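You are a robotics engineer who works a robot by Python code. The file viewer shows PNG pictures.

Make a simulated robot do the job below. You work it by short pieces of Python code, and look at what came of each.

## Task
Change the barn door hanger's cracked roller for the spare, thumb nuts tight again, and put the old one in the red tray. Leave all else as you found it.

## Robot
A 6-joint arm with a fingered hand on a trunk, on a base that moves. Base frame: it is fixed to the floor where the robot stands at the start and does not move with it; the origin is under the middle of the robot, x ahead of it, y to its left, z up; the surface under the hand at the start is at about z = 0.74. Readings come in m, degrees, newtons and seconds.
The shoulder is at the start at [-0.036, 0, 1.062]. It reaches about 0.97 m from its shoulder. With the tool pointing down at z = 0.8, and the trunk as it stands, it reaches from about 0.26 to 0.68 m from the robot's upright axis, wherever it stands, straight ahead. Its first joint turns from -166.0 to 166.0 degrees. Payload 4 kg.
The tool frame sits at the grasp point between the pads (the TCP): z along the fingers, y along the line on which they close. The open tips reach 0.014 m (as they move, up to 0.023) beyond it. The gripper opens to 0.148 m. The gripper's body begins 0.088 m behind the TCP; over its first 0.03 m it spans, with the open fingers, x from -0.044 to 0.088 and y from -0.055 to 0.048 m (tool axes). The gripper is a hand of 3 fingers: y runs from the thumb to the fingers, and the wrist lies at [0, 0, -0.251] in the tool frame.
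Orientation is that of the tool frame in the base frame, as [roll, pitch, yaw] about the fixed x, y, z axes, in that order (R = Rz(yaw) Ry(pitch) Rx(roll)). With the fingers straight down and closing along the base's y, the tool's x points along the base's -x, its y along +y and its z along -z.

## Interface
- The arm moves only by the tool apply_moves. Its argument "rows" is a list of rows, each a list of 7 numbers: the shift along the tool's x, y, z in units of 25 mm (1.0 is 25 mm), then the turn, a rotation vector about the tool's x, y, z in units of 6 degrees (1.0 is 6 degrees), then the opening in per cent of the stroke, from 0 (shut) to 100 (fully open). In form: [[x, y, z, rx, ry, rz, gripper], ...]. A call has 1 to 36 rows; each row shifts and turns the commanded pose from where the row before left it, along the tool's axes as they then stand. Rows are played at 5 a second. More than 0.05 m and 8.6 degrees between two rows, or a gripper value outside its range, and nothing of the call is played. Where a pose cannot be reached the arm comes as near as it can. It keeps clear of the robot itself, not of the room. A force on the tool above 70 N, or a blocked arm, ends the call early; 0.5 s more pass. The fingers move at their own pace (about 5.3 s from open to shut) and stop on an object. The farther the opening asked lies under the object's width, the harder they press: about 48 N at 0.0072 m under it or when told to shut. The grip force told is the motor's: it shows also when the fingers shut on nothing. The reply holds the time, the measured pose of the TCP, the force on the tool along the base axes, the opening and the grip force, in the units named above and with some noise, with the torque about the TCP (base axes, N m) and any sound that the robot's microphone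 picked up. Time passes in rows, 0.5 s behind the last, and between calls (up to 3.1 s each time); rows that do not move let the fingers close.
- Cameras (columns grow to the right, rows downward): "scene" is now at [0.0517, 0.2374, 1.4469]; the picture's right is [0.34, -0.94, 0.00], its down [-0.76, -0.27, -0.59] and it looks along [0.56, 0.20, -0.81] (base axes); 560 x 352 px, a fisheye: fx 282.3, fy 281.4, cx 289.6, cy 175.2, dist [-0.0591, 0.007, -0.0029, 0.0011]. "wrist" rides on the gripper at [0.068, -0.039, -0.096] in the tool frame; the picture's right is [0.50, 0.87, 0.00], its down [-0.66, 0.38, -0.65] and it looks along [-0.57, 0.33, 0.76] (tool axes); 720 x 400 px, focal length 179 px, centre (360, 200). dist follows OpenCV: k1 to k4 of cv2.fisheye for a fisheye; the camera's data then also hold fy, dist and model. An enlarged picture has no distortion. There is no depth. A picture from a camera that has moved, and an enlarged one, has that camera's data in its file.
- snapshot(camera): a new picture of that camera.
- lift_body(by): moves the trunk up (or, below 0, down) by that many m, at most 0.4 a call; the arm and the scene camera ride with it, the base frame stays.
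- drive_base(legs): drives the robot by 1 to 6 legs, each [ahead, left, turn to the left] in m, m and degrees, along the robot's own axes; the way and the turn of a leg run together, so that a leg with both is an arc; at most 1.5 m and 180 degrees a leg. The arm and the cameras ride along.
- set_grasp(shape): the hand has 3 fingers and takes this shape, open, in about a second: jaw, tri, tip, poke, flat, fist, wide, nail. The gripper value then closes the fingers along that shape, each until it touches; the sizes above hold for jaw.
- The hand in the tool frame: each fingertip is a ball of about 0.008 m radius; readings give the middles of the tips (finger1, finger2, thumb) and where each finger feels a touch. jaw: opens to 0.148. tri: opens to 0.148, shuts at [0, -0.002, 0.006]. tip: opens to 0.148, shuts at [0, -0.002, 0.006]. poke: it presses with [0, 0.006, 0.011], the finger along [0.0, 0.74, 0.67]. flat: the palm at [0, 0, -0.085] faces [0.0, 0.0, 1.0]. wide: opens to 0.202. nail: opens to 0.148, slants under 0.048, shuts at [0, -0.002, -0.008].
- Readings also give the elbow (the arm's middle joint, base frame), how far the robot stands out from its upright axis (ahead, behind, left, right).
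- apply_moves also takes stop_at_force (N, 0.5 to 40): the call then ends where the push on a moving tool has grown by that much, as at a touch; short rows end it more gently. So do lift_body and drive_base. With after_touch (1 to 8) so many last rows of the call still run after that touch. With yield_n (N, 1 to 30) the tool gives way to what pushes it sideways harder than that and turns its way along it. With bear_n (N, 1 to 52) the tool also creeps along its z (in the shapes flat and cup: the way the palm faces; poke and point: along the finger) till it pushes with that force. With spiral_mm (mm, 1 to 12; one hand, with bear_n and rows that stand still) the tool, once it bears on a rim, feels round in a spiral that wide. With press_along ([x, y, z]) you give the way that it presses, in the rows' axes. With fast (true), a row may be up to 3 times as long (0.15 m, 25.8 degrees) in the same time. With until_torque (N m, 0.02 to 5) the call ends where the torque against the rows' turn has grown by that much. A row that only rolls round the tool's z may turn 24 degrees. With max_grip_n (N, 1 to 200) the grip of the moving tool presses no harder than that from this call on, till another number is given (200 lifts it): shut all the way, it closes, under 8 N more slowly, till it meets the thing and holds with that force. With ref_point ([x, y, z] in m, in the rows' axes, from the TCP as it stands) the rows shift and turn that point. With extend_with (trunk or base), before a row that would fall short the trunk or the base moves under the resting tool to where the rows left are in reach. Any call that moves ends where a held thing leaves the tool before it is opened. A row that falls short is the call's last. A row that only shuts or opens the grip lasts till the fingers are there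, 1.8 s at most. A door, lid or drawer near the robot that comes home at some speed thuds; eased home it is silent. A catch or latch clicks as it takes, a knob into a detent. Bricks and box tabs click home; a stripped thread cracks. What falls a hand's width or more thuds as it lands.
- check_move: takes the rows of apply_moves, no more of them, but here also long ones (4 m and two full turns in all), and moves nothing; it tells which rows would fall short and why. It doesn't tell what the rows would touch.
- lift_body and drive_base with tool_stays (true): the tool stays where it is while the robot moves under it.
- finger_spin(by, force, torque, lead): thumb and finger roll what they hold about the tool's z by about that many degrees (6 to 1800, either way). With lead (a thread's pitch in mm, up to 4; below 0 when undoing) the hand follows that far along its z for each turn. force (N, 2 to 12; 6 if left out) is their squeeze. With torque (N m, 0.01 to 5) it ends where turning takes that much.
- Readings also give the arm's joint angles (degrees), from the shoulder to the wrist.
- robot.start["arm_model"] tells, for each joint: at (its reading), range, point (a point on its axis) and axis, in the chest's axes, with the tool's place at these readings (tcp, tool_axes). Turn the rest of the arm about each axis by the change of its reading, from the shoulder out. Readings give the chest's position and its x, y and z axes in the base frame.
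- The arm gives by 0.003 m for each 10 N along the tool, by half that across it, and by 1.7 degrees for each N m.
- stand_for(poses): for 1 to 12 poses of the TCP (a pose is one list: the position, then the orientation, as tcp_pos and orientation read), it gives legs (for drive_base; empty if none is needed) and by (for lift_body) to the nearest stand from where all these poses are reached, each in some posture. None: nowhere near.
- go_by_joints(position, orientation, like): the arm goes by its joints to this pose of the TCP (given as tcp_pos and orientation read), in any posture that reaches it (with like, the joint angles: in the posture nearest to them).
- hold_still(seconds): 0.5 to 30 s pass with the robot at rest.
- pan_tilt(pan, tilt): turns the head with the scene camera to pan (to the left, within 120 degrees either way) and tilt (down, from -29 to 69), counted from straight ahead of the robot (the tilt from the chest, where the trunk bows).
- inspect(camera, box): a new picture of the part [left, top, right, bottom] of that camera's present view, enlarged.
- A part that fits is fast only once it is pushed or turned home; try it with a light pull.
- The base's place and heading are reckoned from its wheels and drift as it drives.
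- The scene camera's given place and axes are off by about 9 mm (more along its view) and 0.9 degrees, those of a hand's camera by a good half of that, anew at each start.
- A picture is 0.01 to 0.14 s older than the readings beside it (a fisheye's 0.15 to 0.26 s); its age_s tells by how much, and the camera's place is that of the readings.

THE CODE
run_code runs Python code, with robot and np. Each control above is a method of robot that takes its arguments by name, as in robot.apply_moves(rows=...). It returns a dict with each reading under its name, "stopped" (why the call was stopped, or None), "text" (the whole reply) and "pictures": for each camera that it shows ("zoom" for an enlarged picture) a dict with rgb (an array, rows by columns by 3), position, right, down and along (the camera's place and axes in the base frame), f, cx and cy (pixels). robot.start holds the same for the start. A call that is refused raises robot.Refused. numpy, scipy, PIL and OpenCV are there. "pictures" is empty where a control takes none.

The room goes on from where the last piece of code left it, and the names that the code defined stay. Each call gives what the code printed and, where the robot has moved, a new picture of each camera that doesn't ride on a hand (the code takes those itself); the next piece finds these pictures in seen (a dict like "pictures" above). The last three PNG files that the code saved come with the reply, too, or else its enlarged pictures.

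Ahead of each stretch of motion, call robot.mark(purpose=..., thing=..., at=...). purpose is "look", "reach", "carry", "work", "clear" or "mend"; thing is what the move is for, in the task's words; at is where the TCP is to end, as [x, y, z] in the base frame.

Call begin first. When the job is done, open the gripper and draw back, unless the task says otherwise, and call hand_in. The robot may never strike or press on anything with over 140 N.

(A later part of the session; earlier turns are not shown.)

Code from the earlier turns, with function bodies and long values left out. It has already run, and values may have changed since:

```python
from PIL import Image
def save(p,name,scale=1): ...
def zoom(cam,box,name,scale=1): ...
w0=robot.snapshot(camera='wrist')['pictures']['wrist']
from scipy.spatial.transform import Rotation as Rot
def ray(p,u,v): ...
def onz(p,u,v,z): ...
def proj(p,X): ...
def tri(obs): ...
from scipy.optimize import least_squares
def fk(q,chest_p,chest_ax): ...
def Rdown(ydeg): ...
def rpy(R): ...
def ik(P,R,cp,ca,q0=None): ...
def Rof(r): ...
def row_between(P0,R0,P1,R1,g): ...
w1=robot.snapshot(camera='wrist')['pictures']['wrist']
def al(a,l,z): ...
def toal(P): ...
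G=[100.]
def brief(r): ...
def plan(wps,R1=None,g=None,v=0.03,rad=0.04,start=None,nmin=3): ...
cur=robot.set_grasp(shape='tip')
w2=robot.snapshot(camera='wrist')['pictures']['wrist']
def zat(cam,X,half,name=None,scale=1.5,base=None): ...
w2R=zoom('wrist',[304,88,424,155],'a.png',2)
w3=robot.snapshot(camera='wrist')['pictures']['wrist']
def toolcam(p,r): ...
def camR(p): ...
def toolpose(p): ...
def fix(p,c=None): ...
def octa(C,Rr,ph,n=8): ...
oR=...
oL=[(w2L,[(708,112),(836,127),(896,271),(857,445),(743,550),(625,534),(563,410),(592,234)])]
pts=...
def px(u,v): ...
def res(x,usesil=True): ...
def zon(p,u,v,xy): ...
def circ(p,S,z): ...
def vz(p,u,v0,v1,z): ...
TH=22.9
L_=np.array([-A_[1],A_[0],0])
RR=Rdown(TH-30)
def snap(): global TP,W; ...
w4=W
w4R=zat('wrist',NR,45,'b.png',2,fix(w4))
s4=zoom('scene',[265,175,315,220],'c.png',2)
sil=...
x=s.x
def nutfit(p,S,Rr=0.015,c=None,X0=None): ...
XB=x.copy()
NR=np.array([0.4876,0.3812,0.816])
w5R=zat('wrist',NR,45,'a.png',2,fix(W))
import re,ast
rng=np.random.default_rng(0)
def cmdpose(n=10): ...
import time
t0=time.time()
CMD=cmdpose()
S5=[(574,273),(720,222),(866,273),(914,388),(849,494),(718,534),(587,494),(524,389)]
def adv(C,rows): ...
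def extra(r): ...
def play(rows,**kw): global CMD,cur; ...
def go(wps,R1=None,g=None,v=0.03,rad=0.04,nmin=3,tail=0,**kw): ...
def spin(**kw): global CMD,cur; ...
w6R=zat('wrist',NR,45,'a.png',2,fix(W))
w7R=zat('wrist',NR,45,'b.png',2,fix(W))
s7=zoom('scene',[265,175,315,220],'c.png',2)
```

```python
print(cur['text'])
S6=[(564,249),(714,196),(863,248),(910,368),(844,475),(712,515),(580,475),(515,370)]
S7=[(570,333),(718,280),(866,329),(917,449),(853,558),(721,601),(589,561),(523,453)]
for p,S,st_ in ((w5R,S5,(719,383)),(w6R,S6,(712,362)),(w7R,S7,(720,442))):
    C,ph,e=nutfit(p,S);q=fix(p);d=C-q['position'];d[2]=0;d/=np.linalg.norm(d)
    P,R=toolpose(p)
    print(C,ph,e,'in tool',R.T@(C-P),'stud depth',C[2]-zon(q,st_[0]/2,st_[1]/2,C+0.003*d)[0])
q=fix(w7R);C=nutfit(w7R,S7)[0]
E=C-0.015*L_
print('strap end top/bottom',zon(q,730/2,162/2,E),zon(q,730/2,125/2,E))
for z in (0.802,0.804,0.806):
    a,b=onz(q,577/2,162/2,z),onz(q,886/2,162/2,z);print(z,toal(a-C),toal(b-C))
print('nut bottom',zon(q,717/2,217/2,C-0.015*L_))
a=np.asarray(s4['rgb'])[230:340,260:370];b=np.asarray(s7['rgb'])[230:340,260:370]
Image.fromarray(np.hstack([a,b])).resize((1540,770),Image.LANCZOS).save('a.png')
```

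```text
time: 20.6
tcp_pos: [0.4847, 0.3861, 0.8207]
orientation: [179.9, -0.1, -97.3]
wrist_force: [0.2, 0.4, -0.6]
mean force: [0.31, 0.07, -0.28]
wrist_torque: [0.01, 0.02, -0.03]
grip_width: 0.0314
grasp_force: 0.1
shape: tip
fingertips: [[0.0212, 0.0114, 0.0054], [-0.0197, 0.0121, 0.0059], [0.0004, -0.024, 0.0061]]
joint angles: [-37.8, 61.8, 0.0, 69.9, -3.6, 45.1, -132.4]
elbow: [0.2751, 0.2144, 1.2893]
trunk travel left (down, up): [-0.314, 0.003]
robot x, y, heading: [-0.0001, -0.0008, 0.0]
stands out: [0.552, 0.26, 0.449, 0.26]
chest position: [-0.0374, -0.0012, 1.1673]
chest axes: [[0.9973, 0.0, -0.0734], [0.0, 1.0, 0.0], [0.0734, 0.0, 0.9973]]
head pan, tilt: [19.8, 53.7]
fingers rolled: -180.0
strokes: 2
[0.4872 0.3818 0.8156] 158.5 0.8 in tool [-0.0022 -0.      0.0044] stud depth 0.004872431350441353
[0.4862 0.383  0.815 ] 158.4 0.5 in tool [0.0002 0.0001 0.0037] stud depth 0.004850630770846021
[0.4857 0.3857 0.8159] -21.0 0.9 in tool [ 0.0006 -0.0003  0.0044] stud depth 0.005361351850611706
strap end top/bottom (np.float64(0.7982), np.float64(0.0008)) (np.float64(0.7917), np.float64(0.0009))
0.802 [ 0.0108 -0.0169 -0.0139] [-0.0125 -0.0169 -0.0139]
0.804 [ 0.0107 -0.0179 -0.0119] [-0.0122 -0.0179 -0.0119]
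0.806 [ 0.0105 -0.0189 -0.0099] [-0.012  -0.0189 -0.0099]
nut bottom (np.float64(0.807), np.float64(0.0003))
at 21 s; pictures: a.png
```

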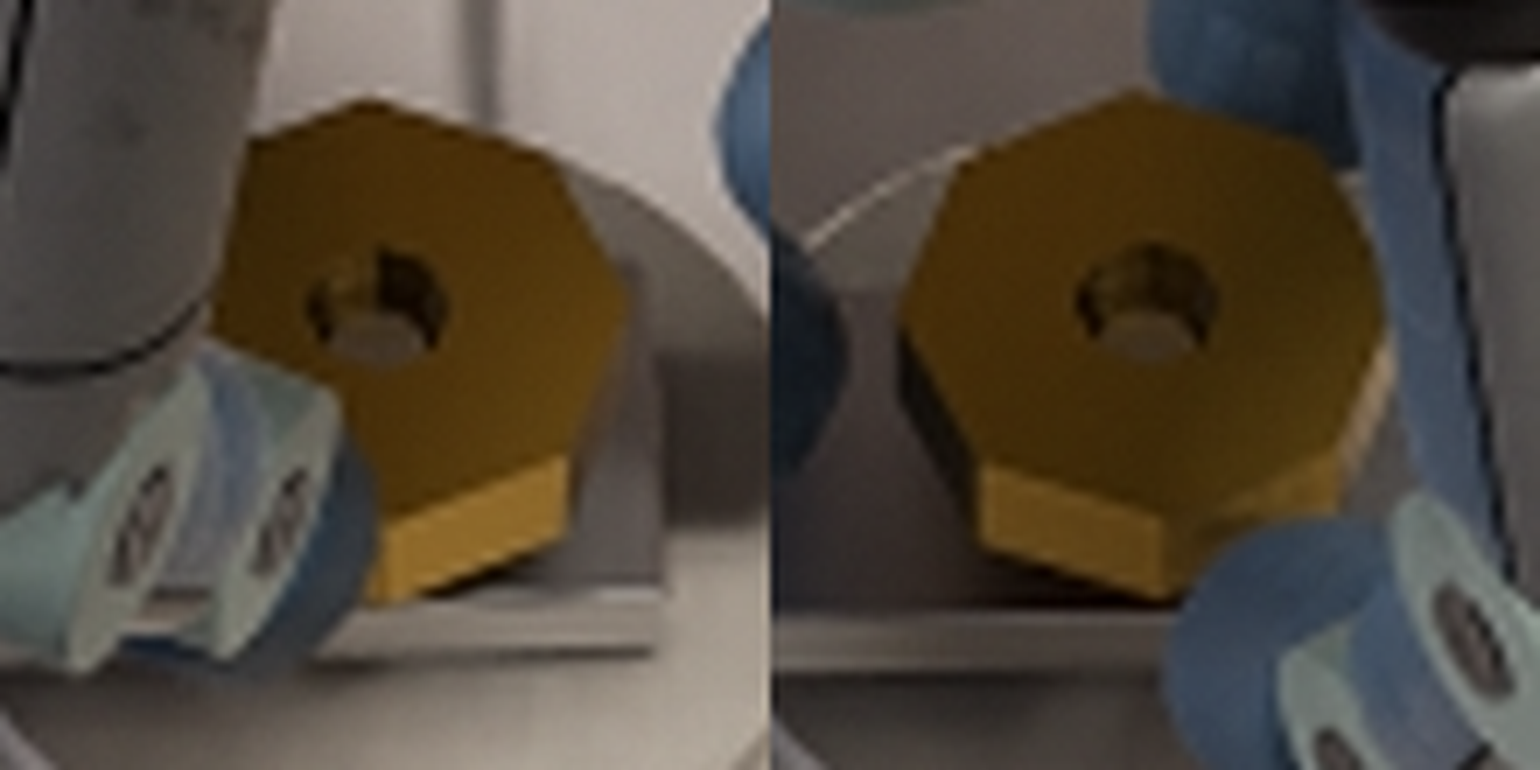

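```python
views={}
def vid(p):
    k=tuple(np.round(p['position'],4));return views.setdefault(k,len(views))
oR2=[(p,S,0,0) for p,S in oR]+[(w5R,S5,0,0),(w6R,S6,0,0),(w7R,S7,np.radians(180.6),0.0005)]
pts2=[list(o_) for o_ in pts]
pts2[5].append((w7R,886,162));pts2[1]+=[(w7R,1362,30),(w6R,105,143)];pts2[0].append((w7R,513,716))
pts2.append([(w2R,113,535),(w4R,240,657),(w5R,222,595),(w6R,210,579)])
pts2.append([(w2R,739,529),(w7R,577,162)])
pts2.append([(w2,685,100),(w3,638,61),(w4,568,147),(w7R,1222,550)])
for p,*_ in oR2: vid(p)
NV=len(views);NP=len(pts2)
def fix2(p,c,dv):
    q=fix(p,c);d=dv[vid(p)];Rr=Rot.from_rotvec(d[3:]).as_matrix();P=toolpose(p)[0]
    q['position']=P+Rr@(q['position']-P)+d[:3]
    for k in('right','down','along'):q[k]=Rr@q[k]
    return q
def res2(x):
    c=x[:6];dv=x[15+3*NP:15+3*NP+6*NV].reshape(NV,6);dr,dz=x[-2:]
    out=[*(c[:3]/0.004),*(c[3:]/np.radians(0.5)),*(dv[:,:3].ravel()/0.0006),*(dv[:,3:].ravel()/np.radians(0.12)),dr/0.003,dz/0.003]
    rb=x[6];out.append((rb-0.0085)/0.002)
    for p,tip,S in sil:
        P,R=toolpose(p);t=np.array(tip,float);t[:2]*=1+dr/np.linalg.norm(t[:2]);t[2]+=dz;X=P+R@t;q=fix(p,c)
        for u,v in S:
            o_,d=ray(q,*px(u,v));out.append((np.linalg.norm(np.cross(X-o_,d))-rb)/0.0008)
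    z,Rr=x[7],x[8]
    for obs,k in((oR2,9),([(*oL[0],0,0)],12)):
        for p,S,dph,dzz in obs:
            q=fix2(p,c,dv)
            for X,(u,v) in zip(octa([x[k],x[k+1],z+dzz],Rr,x[k+2]+dph),S): out+=list((proj(q,X)-px(u,v))/0.7)
    for i,ob in enumerate(pts2):
        X=x[15+3*i:18+3*i]
        for p,u,v in ob: out+=list((proj(fix2(p,c,dv),X)-px(u,v))/(2 if p['f']>300 else 0.5))
    return np.array(out)
x0=np.r_[XB[:15],np.concatenate([tri([(fix(p),*px(u,v)) for p,u,v in ob])[0] for ob in pts2]),np.zeros(6*NV+2)]
s=least_squares(res2,x0,x_scale='jac',loss='soft_l1');x=s.x;sd=np.sqrt(np.diag(np.linalg.inv(s.jac.T@s.jac)))
print('cost',s.cost,len(s.fun),'\n t',x[:3],'r',np.degrees(x[3:6]),'\n',x[6:15],'\n sd',sd[:15],'\n',np.array([toal(X-np.array([x[9],x[10],x[7]])) for X in x[15:15+3*NP].reshape(-1,3)]),np.hypot(x[9]-x[12],x[10]-x[13]),np.degrees(np.arctan2(x[13]-x[10],x[12]-x[9]))-90,'\n',x[15+3*NP:-2].reshape(-1,6),x[-2:])
for p,S,*_ in oR2:
    C=nutfit(p,S,c=x[:6])[0];P,R=toolpose(p);print(C,R.T@(C-P))
```

```text
cost 65.055900797571 256 
 t [-0.004   0.0002  0.0005] r [ 0.4093 -0.2291  0.4889] 
 [0.0091 0.8184 0.015  0.4865 0.3836 2.7566 0.444  0.4848 2.7539] 
 sd [0.0006 0.0006 0.0025 0.0025 0.0027 0.0063 0.0004 0.0025 0.0001 0.0003
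 0.0004 0.0065 0.0008 0.0007 0.0074] 
 [[ 0.0196  0.0398 -0.0108]
 [-0.0633 -0.0102 -0.0539]
 [ 0.1512 -0.0712 -0.0495]
 [ 0.1517  0.1829 -0.0515]
 [-0.1268 -0.0554 -0.0821]
 [-0.0122 -0.0166 -0.0136]
 [-0.0639 -0.0724 -0.0514]
 [ 0.0108 -0.0167 -0.0138]
 [-0.0633  0.0548 -0.053 ]] 0.10969013580033804 22.754978913897887 
 [[-0.0002 -0.0001 -0.0001 -0.001   0.0004 -0.0002]
 [-0.      0.0005  0.0001  0.0015  0.0004 -0.0001]
 [-0.0005  0.0007 -0.0008 -0.0009 -0.0005  0.0008]
 [-0.0001 -0.0001 -0.0001 -0.     -0.     -0.0004]
 [ 0.0009 -0.0012  0.0006 -0.0003 -0.0002 -0.    ]
 [ 0.0001 -0.0002  0.0001 -0.0006 -0.0004 -0.    ]] [ 0.0008 -0.0003]
[0.4871 0.3836 0.8171] [-0.0076  0.006   0.1745]
[0.4865 0.3831 0.8183] [ 0.0022 -0.0098  0.056 ]
[0.4872 0.3825 0.8184] [ 0.0028 -0.0003  0.02  ]
[0.4866 0.3835 0.8181] [-0.0006 -0.0008  0.0019]
[0.4856 0.3846 0.8175] [ 0.0018 -0.0007  0.0011]
[0.4863 0.384  0.8184] [ 0.0022 -0.0011  0.0019]
at 21 s; pictures: none, as the robot has not moved
```

```python
CAL=x[:6].copy();XB2=x.copy()
NR=np.array([0.4865,0.3836,0.8182]);NL=np.array([0.4439,0.4850,0.8182])
def rollrows(deg,Pend,g,C=None,step=24.0,level=True):
    """roll about the tool's z by deg while the TCP goes to Pend"""
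    P0,R0=CMD if C is None else C
    n=int(np.ceil(abs(deg)/(step-0.1)))+1
    w=np.ones(n);w[0]=w[-1]=0.5;e=np.cumsum(w)/w.sum()
    rows=[];Pp,Rp=P0,R0
    for k in range(n):
        P=P0+(np.array(Pend)-P0)*e[k];d=deg*w[k]/w.sum()
        rows.append([*map(float,Rp.T@(P-Pp)/0.025),0.,0.,float(d/6),g]);Pp=P;Rp=Rp@Rot.from_rotvec([0,0,np.radians(d)]).as_matrix()
    return rows
rows=[[0,0,0,0,0,0,26]]
rows[0]=row_between(CMD[0],CMD[1],CMD[0],Rdown(TH+150),26)
rows+=rollrows(290,[NR[0],NR[1],0.8205],26,adv(CMD,rows))
print(robot.check_move(rows=rows)['text'])
try:
    play(rows);print(cur['joint angles'])
    w8R=zat('wrist',NR,45,'a.png',2,fix(W))
except robot.Refused as e: print(e)
```

```text
every row is in reach
fingertips at the last pose, as now bent (base frame): [[0.5, 0.363, 0.814], [0.463, 0.382, 0.814], [0.497, 0.405, 0.814]]
{'time': 24.1, 'tcp_pos': [0.4875, 0.3835, 0.8195], 'orientation': [180.0, 0.2, -27.3], 'wrist_force': [1.8, 0.0, -0.1], 'wrist_torque': [0.01, 0.06, -0.02], 'grip_width': 0.038, 'grasp_force': 0.1, 'stopped': None}
   fingertips: [[0.0239, 0.0142, 0.0053], [-0.0226, 0.014, 0.0063], [0.0001, -0.027, 0.0059]]
  pose [0.4875 0.3829 0.8194] [179.94   0.17 -27.36] meas-cmd mm [ 1.  -0.7 -1.1]
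[-37.5, 61.8, 0.0, 70.2, -3.5, 44.8, 157.2]
at 24 s; pictures: scene, a.png
```

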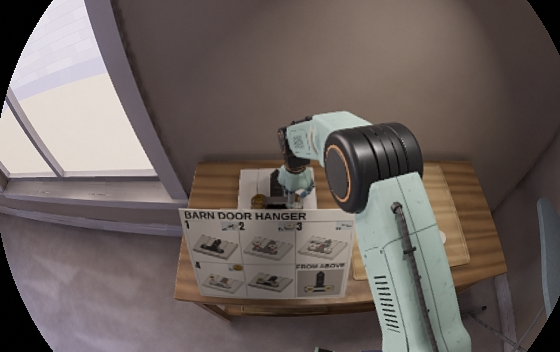

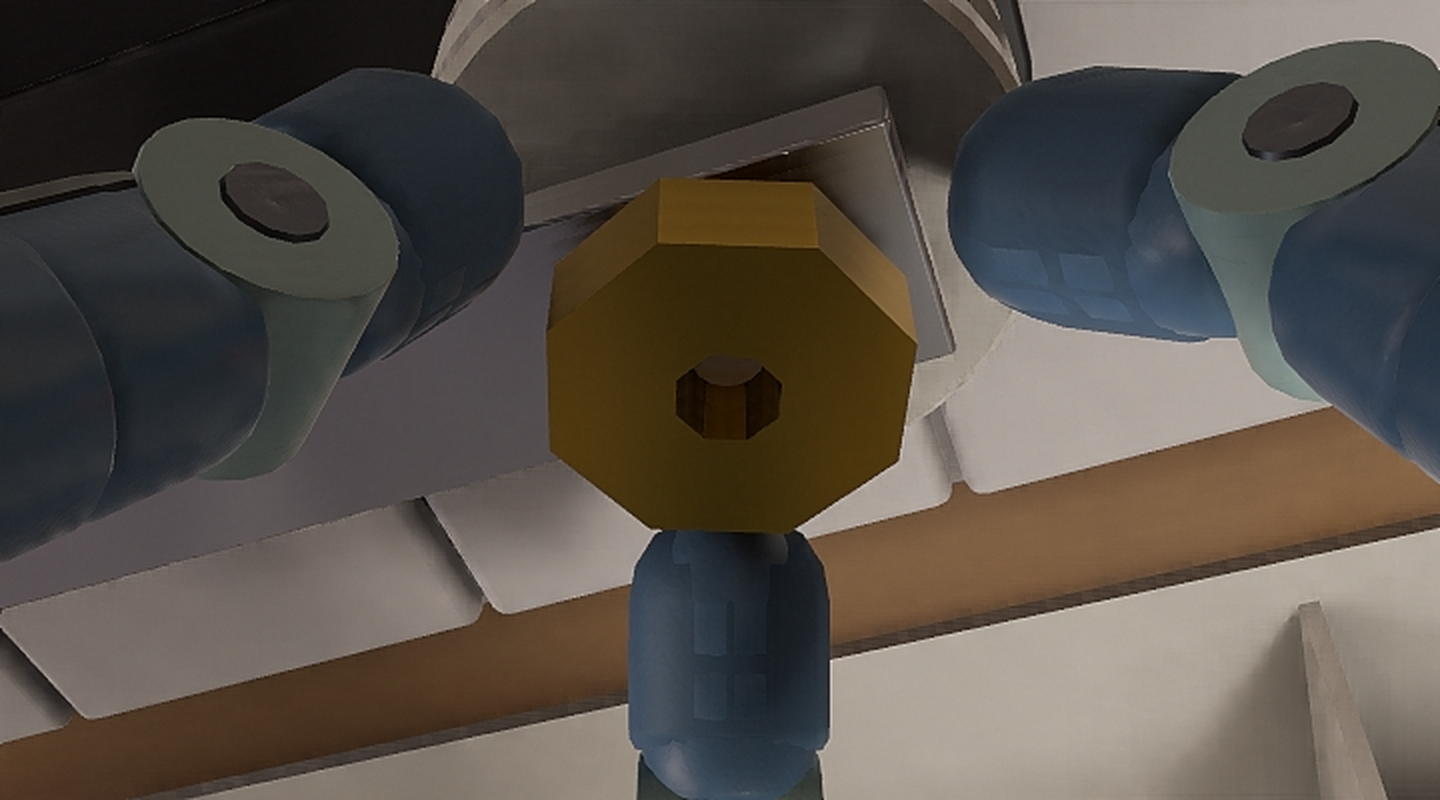

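```python
def nutrep(p,S,X0=None):
    C,ph,e=nutfit(p,S,X0=X0);P,R=toolpose(p);print('nut',C,ph,'fit',e,'in tool',R.T@(C-P));return C,R.T@(C-P)
nutrep(w8R,[(546,331),(659,244),(819,249),(917,342),(899,461),(789,533),(653,530),(551,452)])
spin(by=-1500,force=8,lead=-1.0);print(cur['joint angles'])
w9R=zat('wrist',TP[0],45,'a.png',2,fix(W))
s9=zoom('scene',[265,175,315,220],'c.png',2)
```

```text
nut [0.4865 0.3829 0.8181] 67.9 fit 1.0 in tool [-0.0009  0.0004  0.0014]
{'time': 90.6, 'tcp_pos': [0.4851, 0.3829, 0.8227], 'orientation': [-179.5, -0.1, -77.5], 'wrist_force': [-0.7, 0.5, 0.5], 'wrist_torque': [0.0, -0.03, -0.03], 'grip_width': 0.032, 'grasp_force': 0.1, 'stopped': None}
   mean force: [0.18, 0.05, -0.47]
   fingertips: [[0.0215, 0.0116, 0.0063], [-0.0212, 0.0126, 0.0058], [0.0, -0.0251, 0.0062]]
   fingers rolled: -1210.0
   strokes: 7
cmd [0.4865 0.3831 0.8226] [-179.61   -0.06  -77.3 ] tips [ 0.0211  0.012   0.0062 -0.021   0.013   0.006  -0.     -0.025   0.006 ] rms 0.00028
  pose [0.4859 0.3833 0.8223] [-179.61   -0.01  -77.41]
[-37.6, 61.2, 0.0, 71.0, -4.0, 44.2, -152.1]
at 91 s; pictures: scene, a.png, c.png
```

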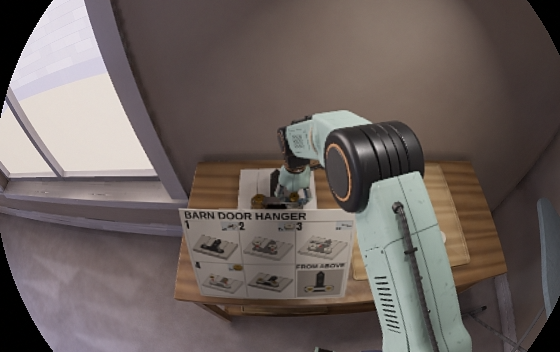

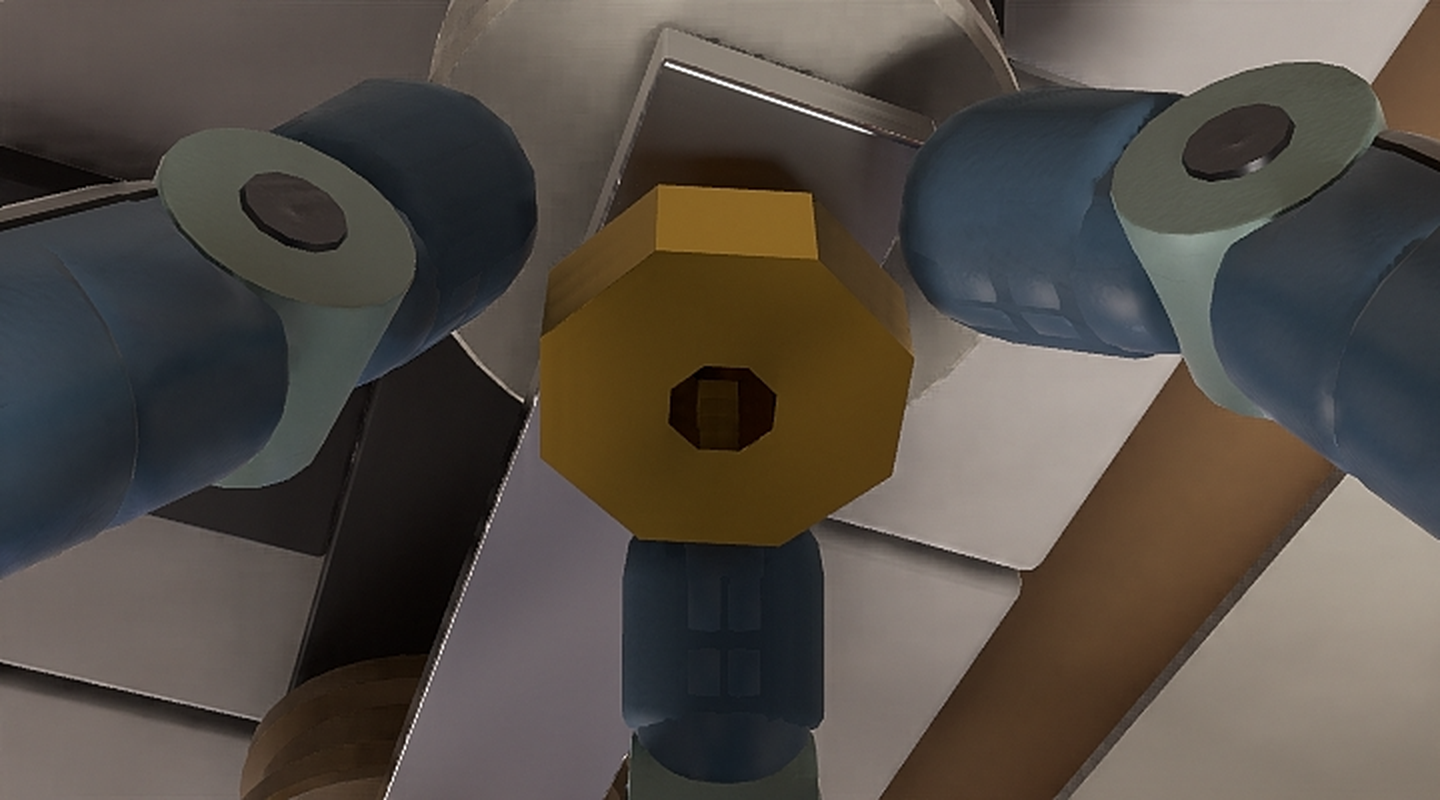

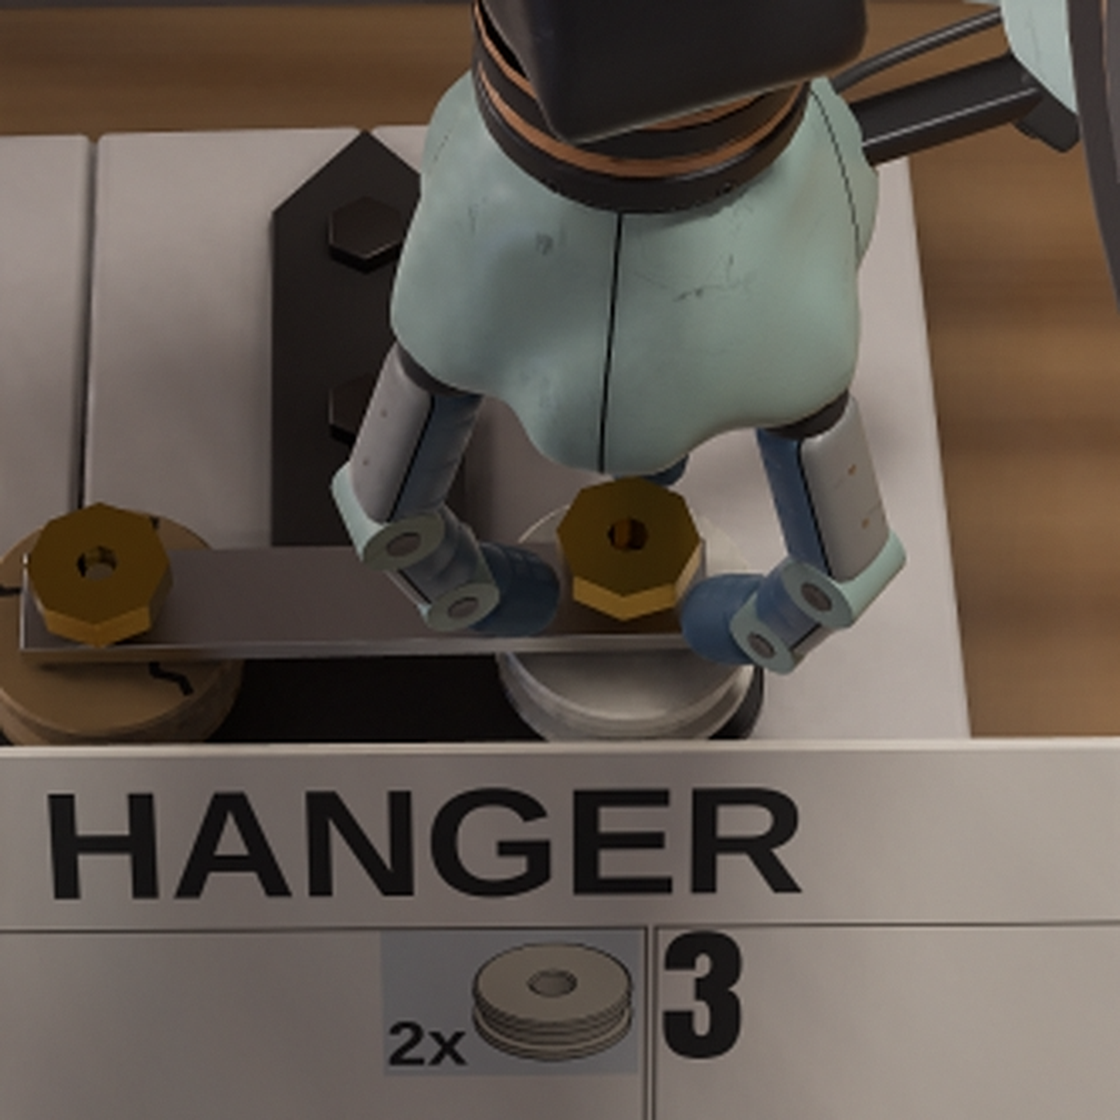

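```python
nutrep(w9R,[(540,338),(656,251),(819,258),(914,357),(893,476),(778,546),(640,540),(541,458)])
def leveled(R):
    y=R[:,1];return Rdown(np.degrees(np.arctan2(y[1],y[0])))
def unstroke(N,z,deg=320,back=None,pull=0.0012,grip=8):
    """open, wind back, shut at height z, unscrew by deg, light pull"""
    back=160-cur['joint angles'][6] if back is None else back
    rows=[row_between(CMD[0],CMD[1],CMD[0],leveled(CMD[1]),25)]
    if cur['grasp_force']>1: rows=[[0,0,0,0,0,0,25]]+rows
    rows+=rollrows(back,[N[0],N[1],z],25,adv(CMD,rows))
    rows+=[[0,0,0,0,0,0,0]]
    rows+=rollrows(-deg,[N[0],N[1],z+deg/360*0.001+pull],0,adv(CMD,rows))
    rows+=[[0,0,0,0,0,0,0]]*2
    play(rows,max_grip_n=grip);print(len(rows),cur['joint angles'][6])
    return z+deg/360*0.001
zc=unstroke(NR,0.8238)
w10=zat('wrist',TP[0],45,'a.png',2,fix(W))
s10=zoom('scene',[265,175,315,220],'c.png',2)
```

```text
nut [0.4853 0.3837 0.8226] 16.4 fit 0.9 in tool [-0.0005  0.0005 -0.0003]
{'time': 98.8, 'tcp_pos': [0.4859, 0.3807, 0.8254], 'orientation': [179.8, 0.2, -69.5], 'wrist_force': [0.3, 1.1, -0.3], 'wrist_torque': [-0.01, -0.03, 0.0], 'grip_width': 0.0243, 'grasp_force': 5.9, 'stopped': None}
   mean force: [0.27, 0.04, 0.07]
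   fingertips: [[0.0154, 0.0104, 0.0048], [-0.0191, 0.0118, 0.0057], [0.0004, -0.0206, 0.0055]]
   touch: [[0.0096, 0.008, 0.0042], [-0.0126, 0.0074, 0.0057], [-0.0018, -0.015, 0.0055]]
  pose [0.4861 0.3811 0.825 ] [179.86   0.23 -69.44] meas-cmd mm [-0.4 -2.5 -0.9]
34 -160.9
at 99 s; pictures: scene, a.png, c.png
```

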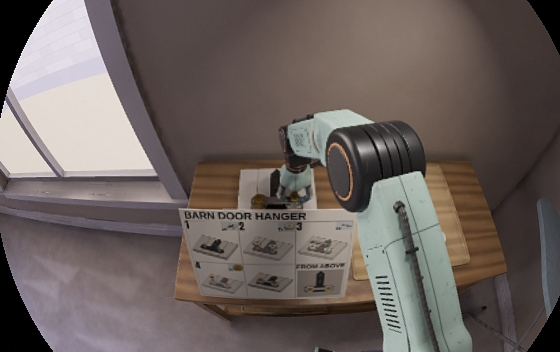

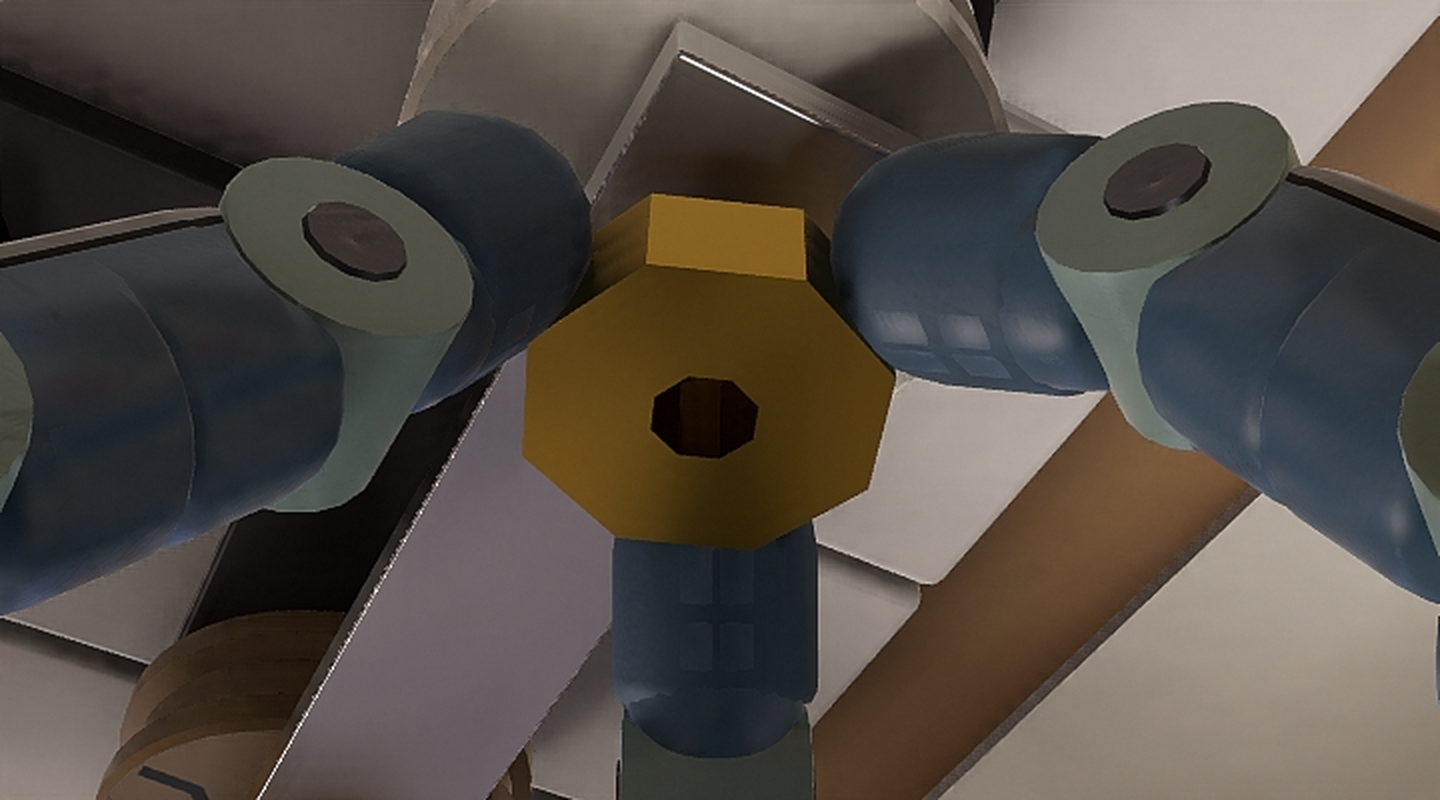

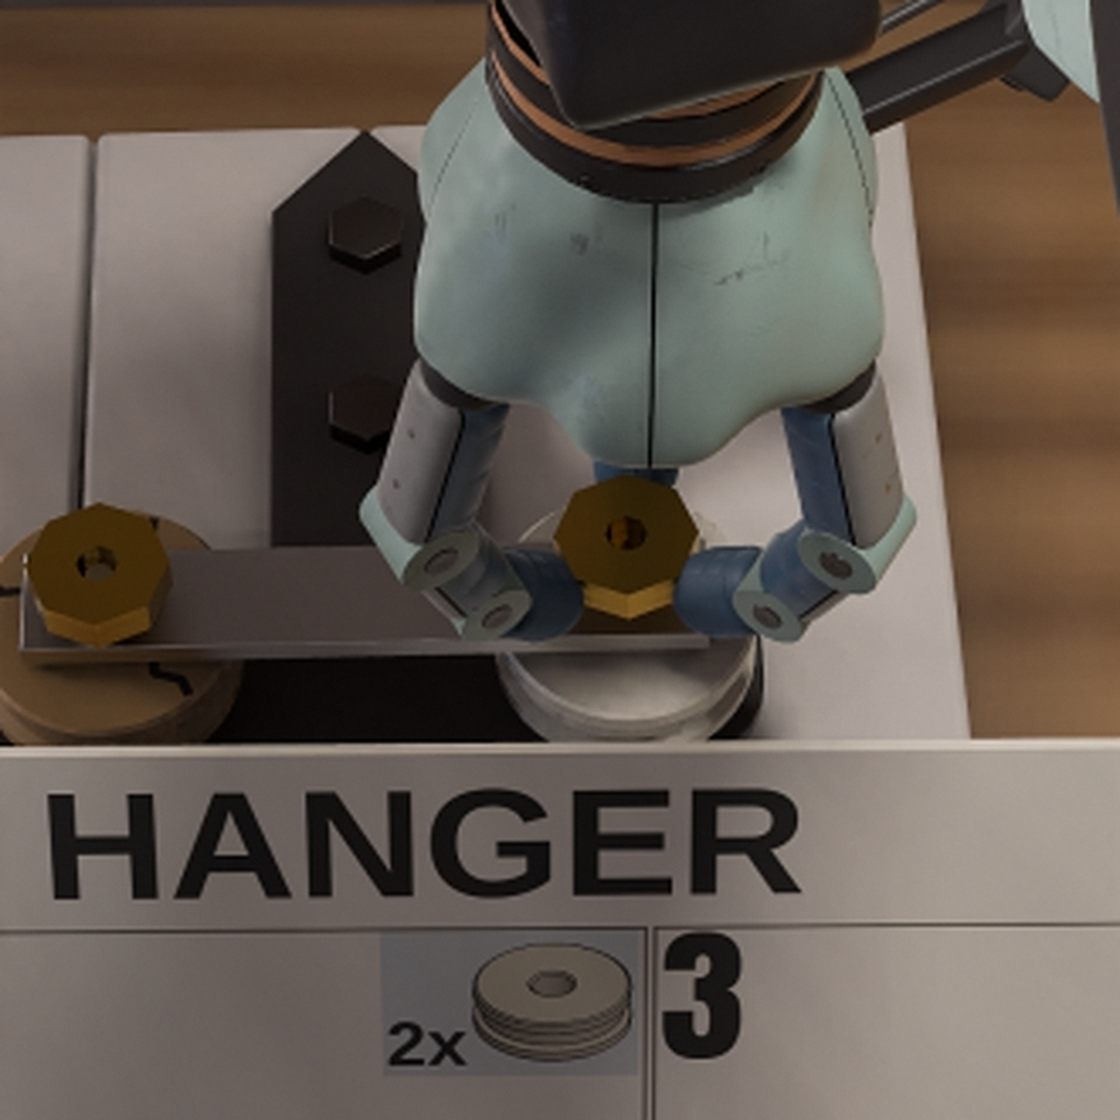

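```python
nutrep(w10,[(527,343),(646,265),(806,281),(895,378),(868,490),(752,549),(616,541),(523,454)])
go([CMD[0]+[0,0,0.003]],nmin=2,tail=3)
w11=zat('wrist',TP[0],45,'a.png',2,fix(W))
s11=zoom('scene',[265,175,315,220],'c.png',2)
```

```text
nut [0.4845 0.384  0.8234] 21.3 fit 2.3 in tool [-0.0033  0.0005  0.0016]
{'time': 99.9, 'tcp_pos': [0.4862, 0.3829, 0.8276], 'orientation': [179.7, 0.2, -69.5], 'wrist_force': [0.1, -1.1, -1.1], 'wrist_torque': [-0.02, 0.02, -0.01], 'grip_width': 0.0242, 'grasp_force': 5.8, 'stopped': None}
   mean force: [-0.24, -0.23, 0.03]
   fingertips: [[0.0158, 0.0092, 0.0048], [-0.0181, 0.0103, 0.0065], [0.0004, -0.0206, 0.0055]]
   touch: [[0.0099, 0.0078, 0.0057], [-0.0131, 0.0084, 0.0058], [-0.002, -0.0141, 0.006]]
  pose [0.4866 0.383  0.8279] [179.78   0.15 -69.59] meas-cmd mm [ 0.1 -0.6 -1. ]
at 100 s; pictures: scene, a.png, c.png
```

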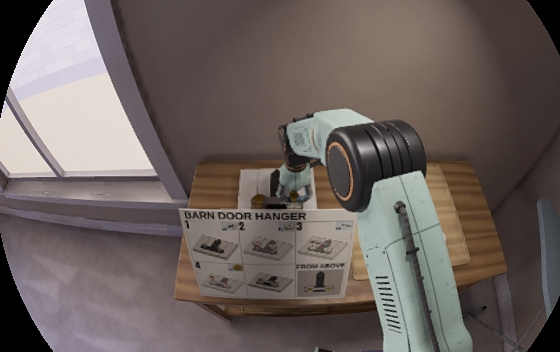

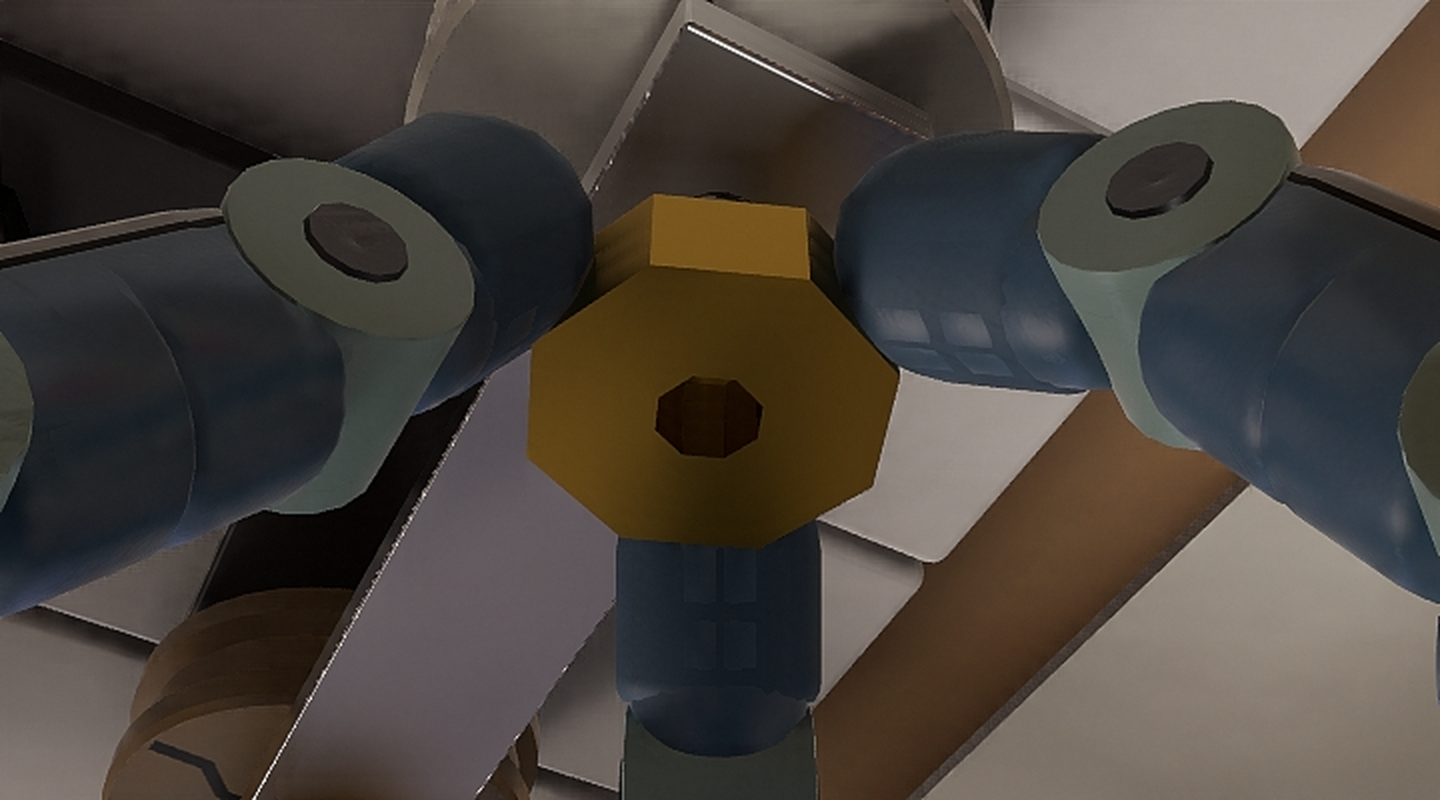

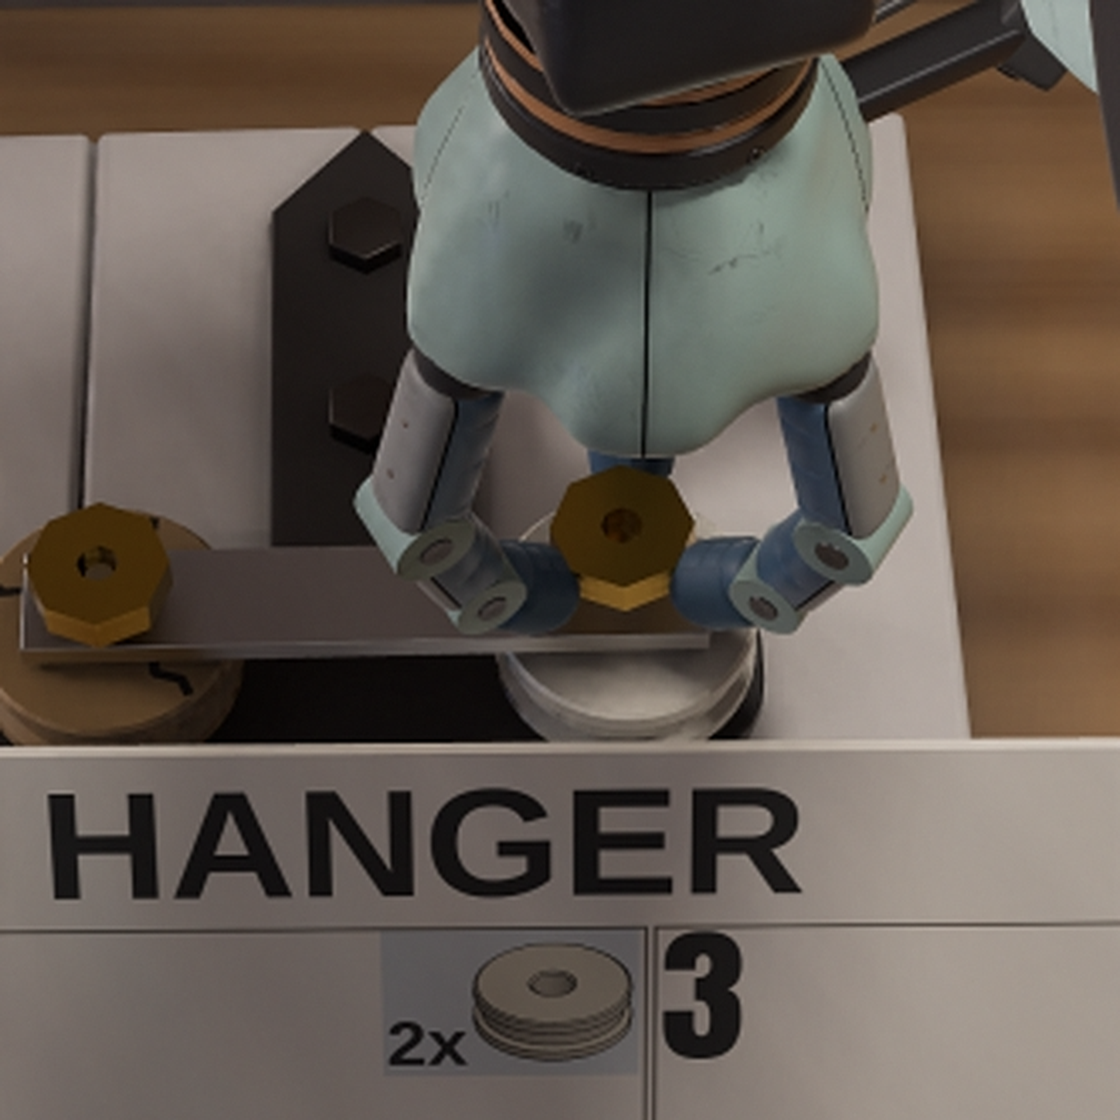

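```python
q4,q3,q2=fix(w4),fix(w3),fix(w2)
def T(*obs):
    X,e=tri([(p,u/k,v/k) for p,u,v,k in obs]);return toal(X),e
print('wood tray near-left corner',T((q2,394,254,2),(q3,238,292,2),(fix(w1),472,133,1.5)))
print('wood tray far-left corner',T((q2,783,414,2),(q3,790,483,2)))
print('rest1',T((q2,679,472,2),(q3,662,546,2),(q4,816,571,2),(fix(w1),396,312,1.5)))
print('spare',T((q4,611,622,2),(fix(w1),260,186,1.5),(fix(w0),197,210,1.5)))
print('red far-left',T((q4,623,518,2),(fix(w1),431,237,1.5),(fix(w0),410,270,1.5)))
print('red near-left',T((fix(w1),426,172,1.5),(q3,329,412,2)))
print('red far-right',T((q4,636,598,2),(q2,529,451,2)))
print('red near-right',T((fix(w1),323,158,1.5),(q3,347,500,2)))
print('card TR',T((fix(w1),456,316,1.5),(q2,250,508,2)))
print(toal(NR),toal(NL))
```

```text
wood tray near-left corner (array([ 0.336 , -0.0056,  0.7484]), [0.0021, 0.0025, 0.0038])
wood tray far-left corner (array([ 0.7738, -0.0112,  0.7456]), [0.0006, 0.0006])
rest1 (array([ 0.7019, -0.1872,  0.749 ]), [0.0031, 0.0016, 0.0009, 0.0012])
spare (array([ 0.4389, -0.3235,  0.7639]), [0.001, 0.0012, 0.0008])
red far-left (array([ 0.5009, -0.0789,  0.7542]), [0.006, 0.0021, 0.0052])
red near-left (array([ 0.3897, -0.07  ,  0.7713]), [0.0047, 0.0047])
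red far-right (array([ 0.4961, -0.1974,  0.7775]), [0.0003, 0.0003])
red near-right (array([ 0.3857, -0.2092,  0.7705]), [0.0012, 0.0012])
card TR (array([0.4396, 0.0283, 1.0034]), [0.0007, 0.0007])
[0.5974 0.1641 0.8182] [0.5976 0.274  0.8182]
at 100 s; pictures: none, as the robot has not moved
```

```python
def planroll(wps,deg,g,v=0.03,rad=0.04,C=None,nmin=3):
    """path with a roll of deg about the tool's z on the way; first row also levels the tool"""
    C=CMD if C is None else C
    nmin=max(nmin,int(np.ceil(abs(deg)/15.5)))
    base=plan(wps,C[1],g,v,rad,start=C,nmin=nmin);n=len(base)
    Ps=[adv(C,base[:k+1])[0] for k in range(n)]
    rows=[];Pp,Rp=C;ep=0;Rl=leveled(C[1])
    for k in range(n):
        t=(k+1)/n;e=3*t*t-2*t**3
        R=Rl@Rot.from_rotvec([0,0,np.radians(deg*e)]).as_matrix()
        r_=row_between(Pp,Rp,Ps[k],R,g)
        if k>0: r_[3]=r_[4]=0.
        rows.append(r_);Pp,Rp=Ps[k],R
    return rows
def ydir(R): return np.degrees(np.arctan2(R[1,1],R[0,1]))
PK_R=al(0.59,-0.17,0);PK_L=al(0.59,-0.06,0)
robot.mark(purpose='carry',thing='right thumb nut',at=list(PK_R+[0,0,0.758]))
deg=(ydir(CMD[1])-TH)%360;print(deg)
play(planroll([[NR[0],NR[1],0.865],PK_R+[0,0,0.85],PK_R+[0,0,0.772]],deg,0,v=0.025,rad=0.05))
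print(cur['joint angles'])
go([PK_R+[0,0,0.748]],v=0.002,stop_at_force=2.0)
w12=zat('wrist',TP[0],45,'a.png',2,fix(W));save(W,'b.png',2)
```

```text
177.69792367018346
Traceback (most recent call last):
  File "code30", line 20, in <module>
    play(planroll([[NR[0],NR[1],0.865],PK_R+[0,0,0.85],PK_R+[0,0,0.772]],deg,0,v=0.025,rad=0.05))
    ~~~~^^^^^^^^^^^^^^^^^^^^^^^^^^^^^^^^^^^^^^^^^^^^^^^^^^^^^^^^^^^^^^^^^^^^^^^^^^^^^^^^^^^^^^^^^
  File "code22", line 12, in play
    cur=robot.apply_moves(rows=rows,**kw);G[0]=rows[-1][6];brief(cur);extra(cur);snap()
Refused: row 4 steps farther than a row can; nothing moved
at 100 s; pictures: scene
```

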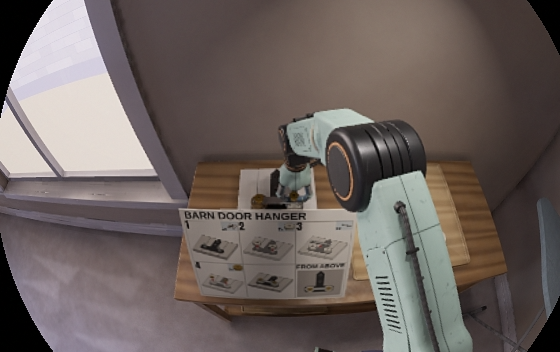

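```python
def planroll(wps,deg,g,v=0.03,rad=0.04,C=None,nmin=3):
    C=CMD if C is None else C
    nmin=max(nmin,int(np.ceil(abs(deg)/8.4))+1)
    base=plan(wps,C[1],g,v,rad,start=C,nmin=nmin);n=len(base)
    Ps=[adv(C,base[:k+1])[0] for k in range(n)]
    w=np.ones(n);w[0]=w[-1]=0.5;E=np.cumsum(w)/w.sum()
    rows=[];Pp,Rp=C;Rl=leveled(C[1])
    for k in range(n):
        R=Rl@Rot.from_rotvec([0,0,np.radians(deg*E[k])]).as_matrix()
        rows.append(row_between(Pp,Rp,Ps[k],R,g));Pp,Rp=Ps[k],R
    return rows
play(planroll([[NR[0],NR[1],0.865],PK_R+[0,0,0.85],PK_R+[0,0,0.772]],deg,0,v=0.025,rad=0.05))
print(cur['joint angles'])
go([PK_R+[0,0,0.748]],v=0.002,stop_at_force=2.0)
w12=zat('wrist',TP[0],45,'a.png',2,fix(W));save(W,'b.png',2)
```

```text
{'time': 105.0, 'tcp_pos': [0.6102, 0.0716, 0.7736], 'orientation': [179.7, 0.0, 112.8], 'wrist_force': [-0.5, -0.3, -0.1], 'wrist_torque': [0.02, -0.06, -0.02], 'grip_width': 0.0237, 'grasp_force': 6.2, 'stopped': None}
   fingertips: [[0.0164, 0.009, 0.0052], [-0.0179, 0.0113, 0.0062], [-0.0002, -0.0214, 0.0054]]
   touch: [[0.0108, 0.0064, 0.0058], [-0.0131, 0.0081, 0.0066], [-0.0024, -0.0147, 0.0059]]
  pose [0.6094 0.0707 0.7718] [179.71   0.15 112.84] meas-cmd mm [-0.3 -2.3 -0.2]
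[-6.6, 65.7, 0.0, 69.2, -0.7, 40.7, -15.7]
{'time': 107.1, 'tcp_pos': [0.6096, 0.0727, 0.7587], 'orientation': [179.8, 0.1, 113.0], 'wrist_force': [-0.7, 0.1, 0.6], 'wrist_torque': [0.03, 0.03, 0.01], 'grip_width': 0.0246, 'grasp_force': 6.5, 'stopped': "stopped in row 8: the force on the tool changed by as much as was asked; the commanded pose now lies on the row's line, as far along as the tool got"}
   fingertips: [[0.0164, 0.009, 0.0052], [-0.0185, 0.0105, 0.0062], [-0.0002, -0.0214, 0.0054]]
   touch: [[0.011, 0.0077, 0.005], [-0.0134, 0.0077, 0.006], [-0.0018, -0.016, 0.0071]]
   stopped in row 8: the force on the tool changed by as much as was asked; the commanded pose now lies on the row's line, as far along as the tool got
cmd [0.6098 0.0728 0.7604] [179.98   0.01 112.89] tips [ 0.0161  0.0088  0.0049 -0.0179  0.01    0.0059 -0.     -0.021   0.0059] rms 0.00029
  pose [0.6093 0.0722 0.7603] [179.83   0.08 113.06] meas-cmd mm [-0.4 -0.6 -0.1]
at 107 s; pictures: scene, a.png, b.png
```

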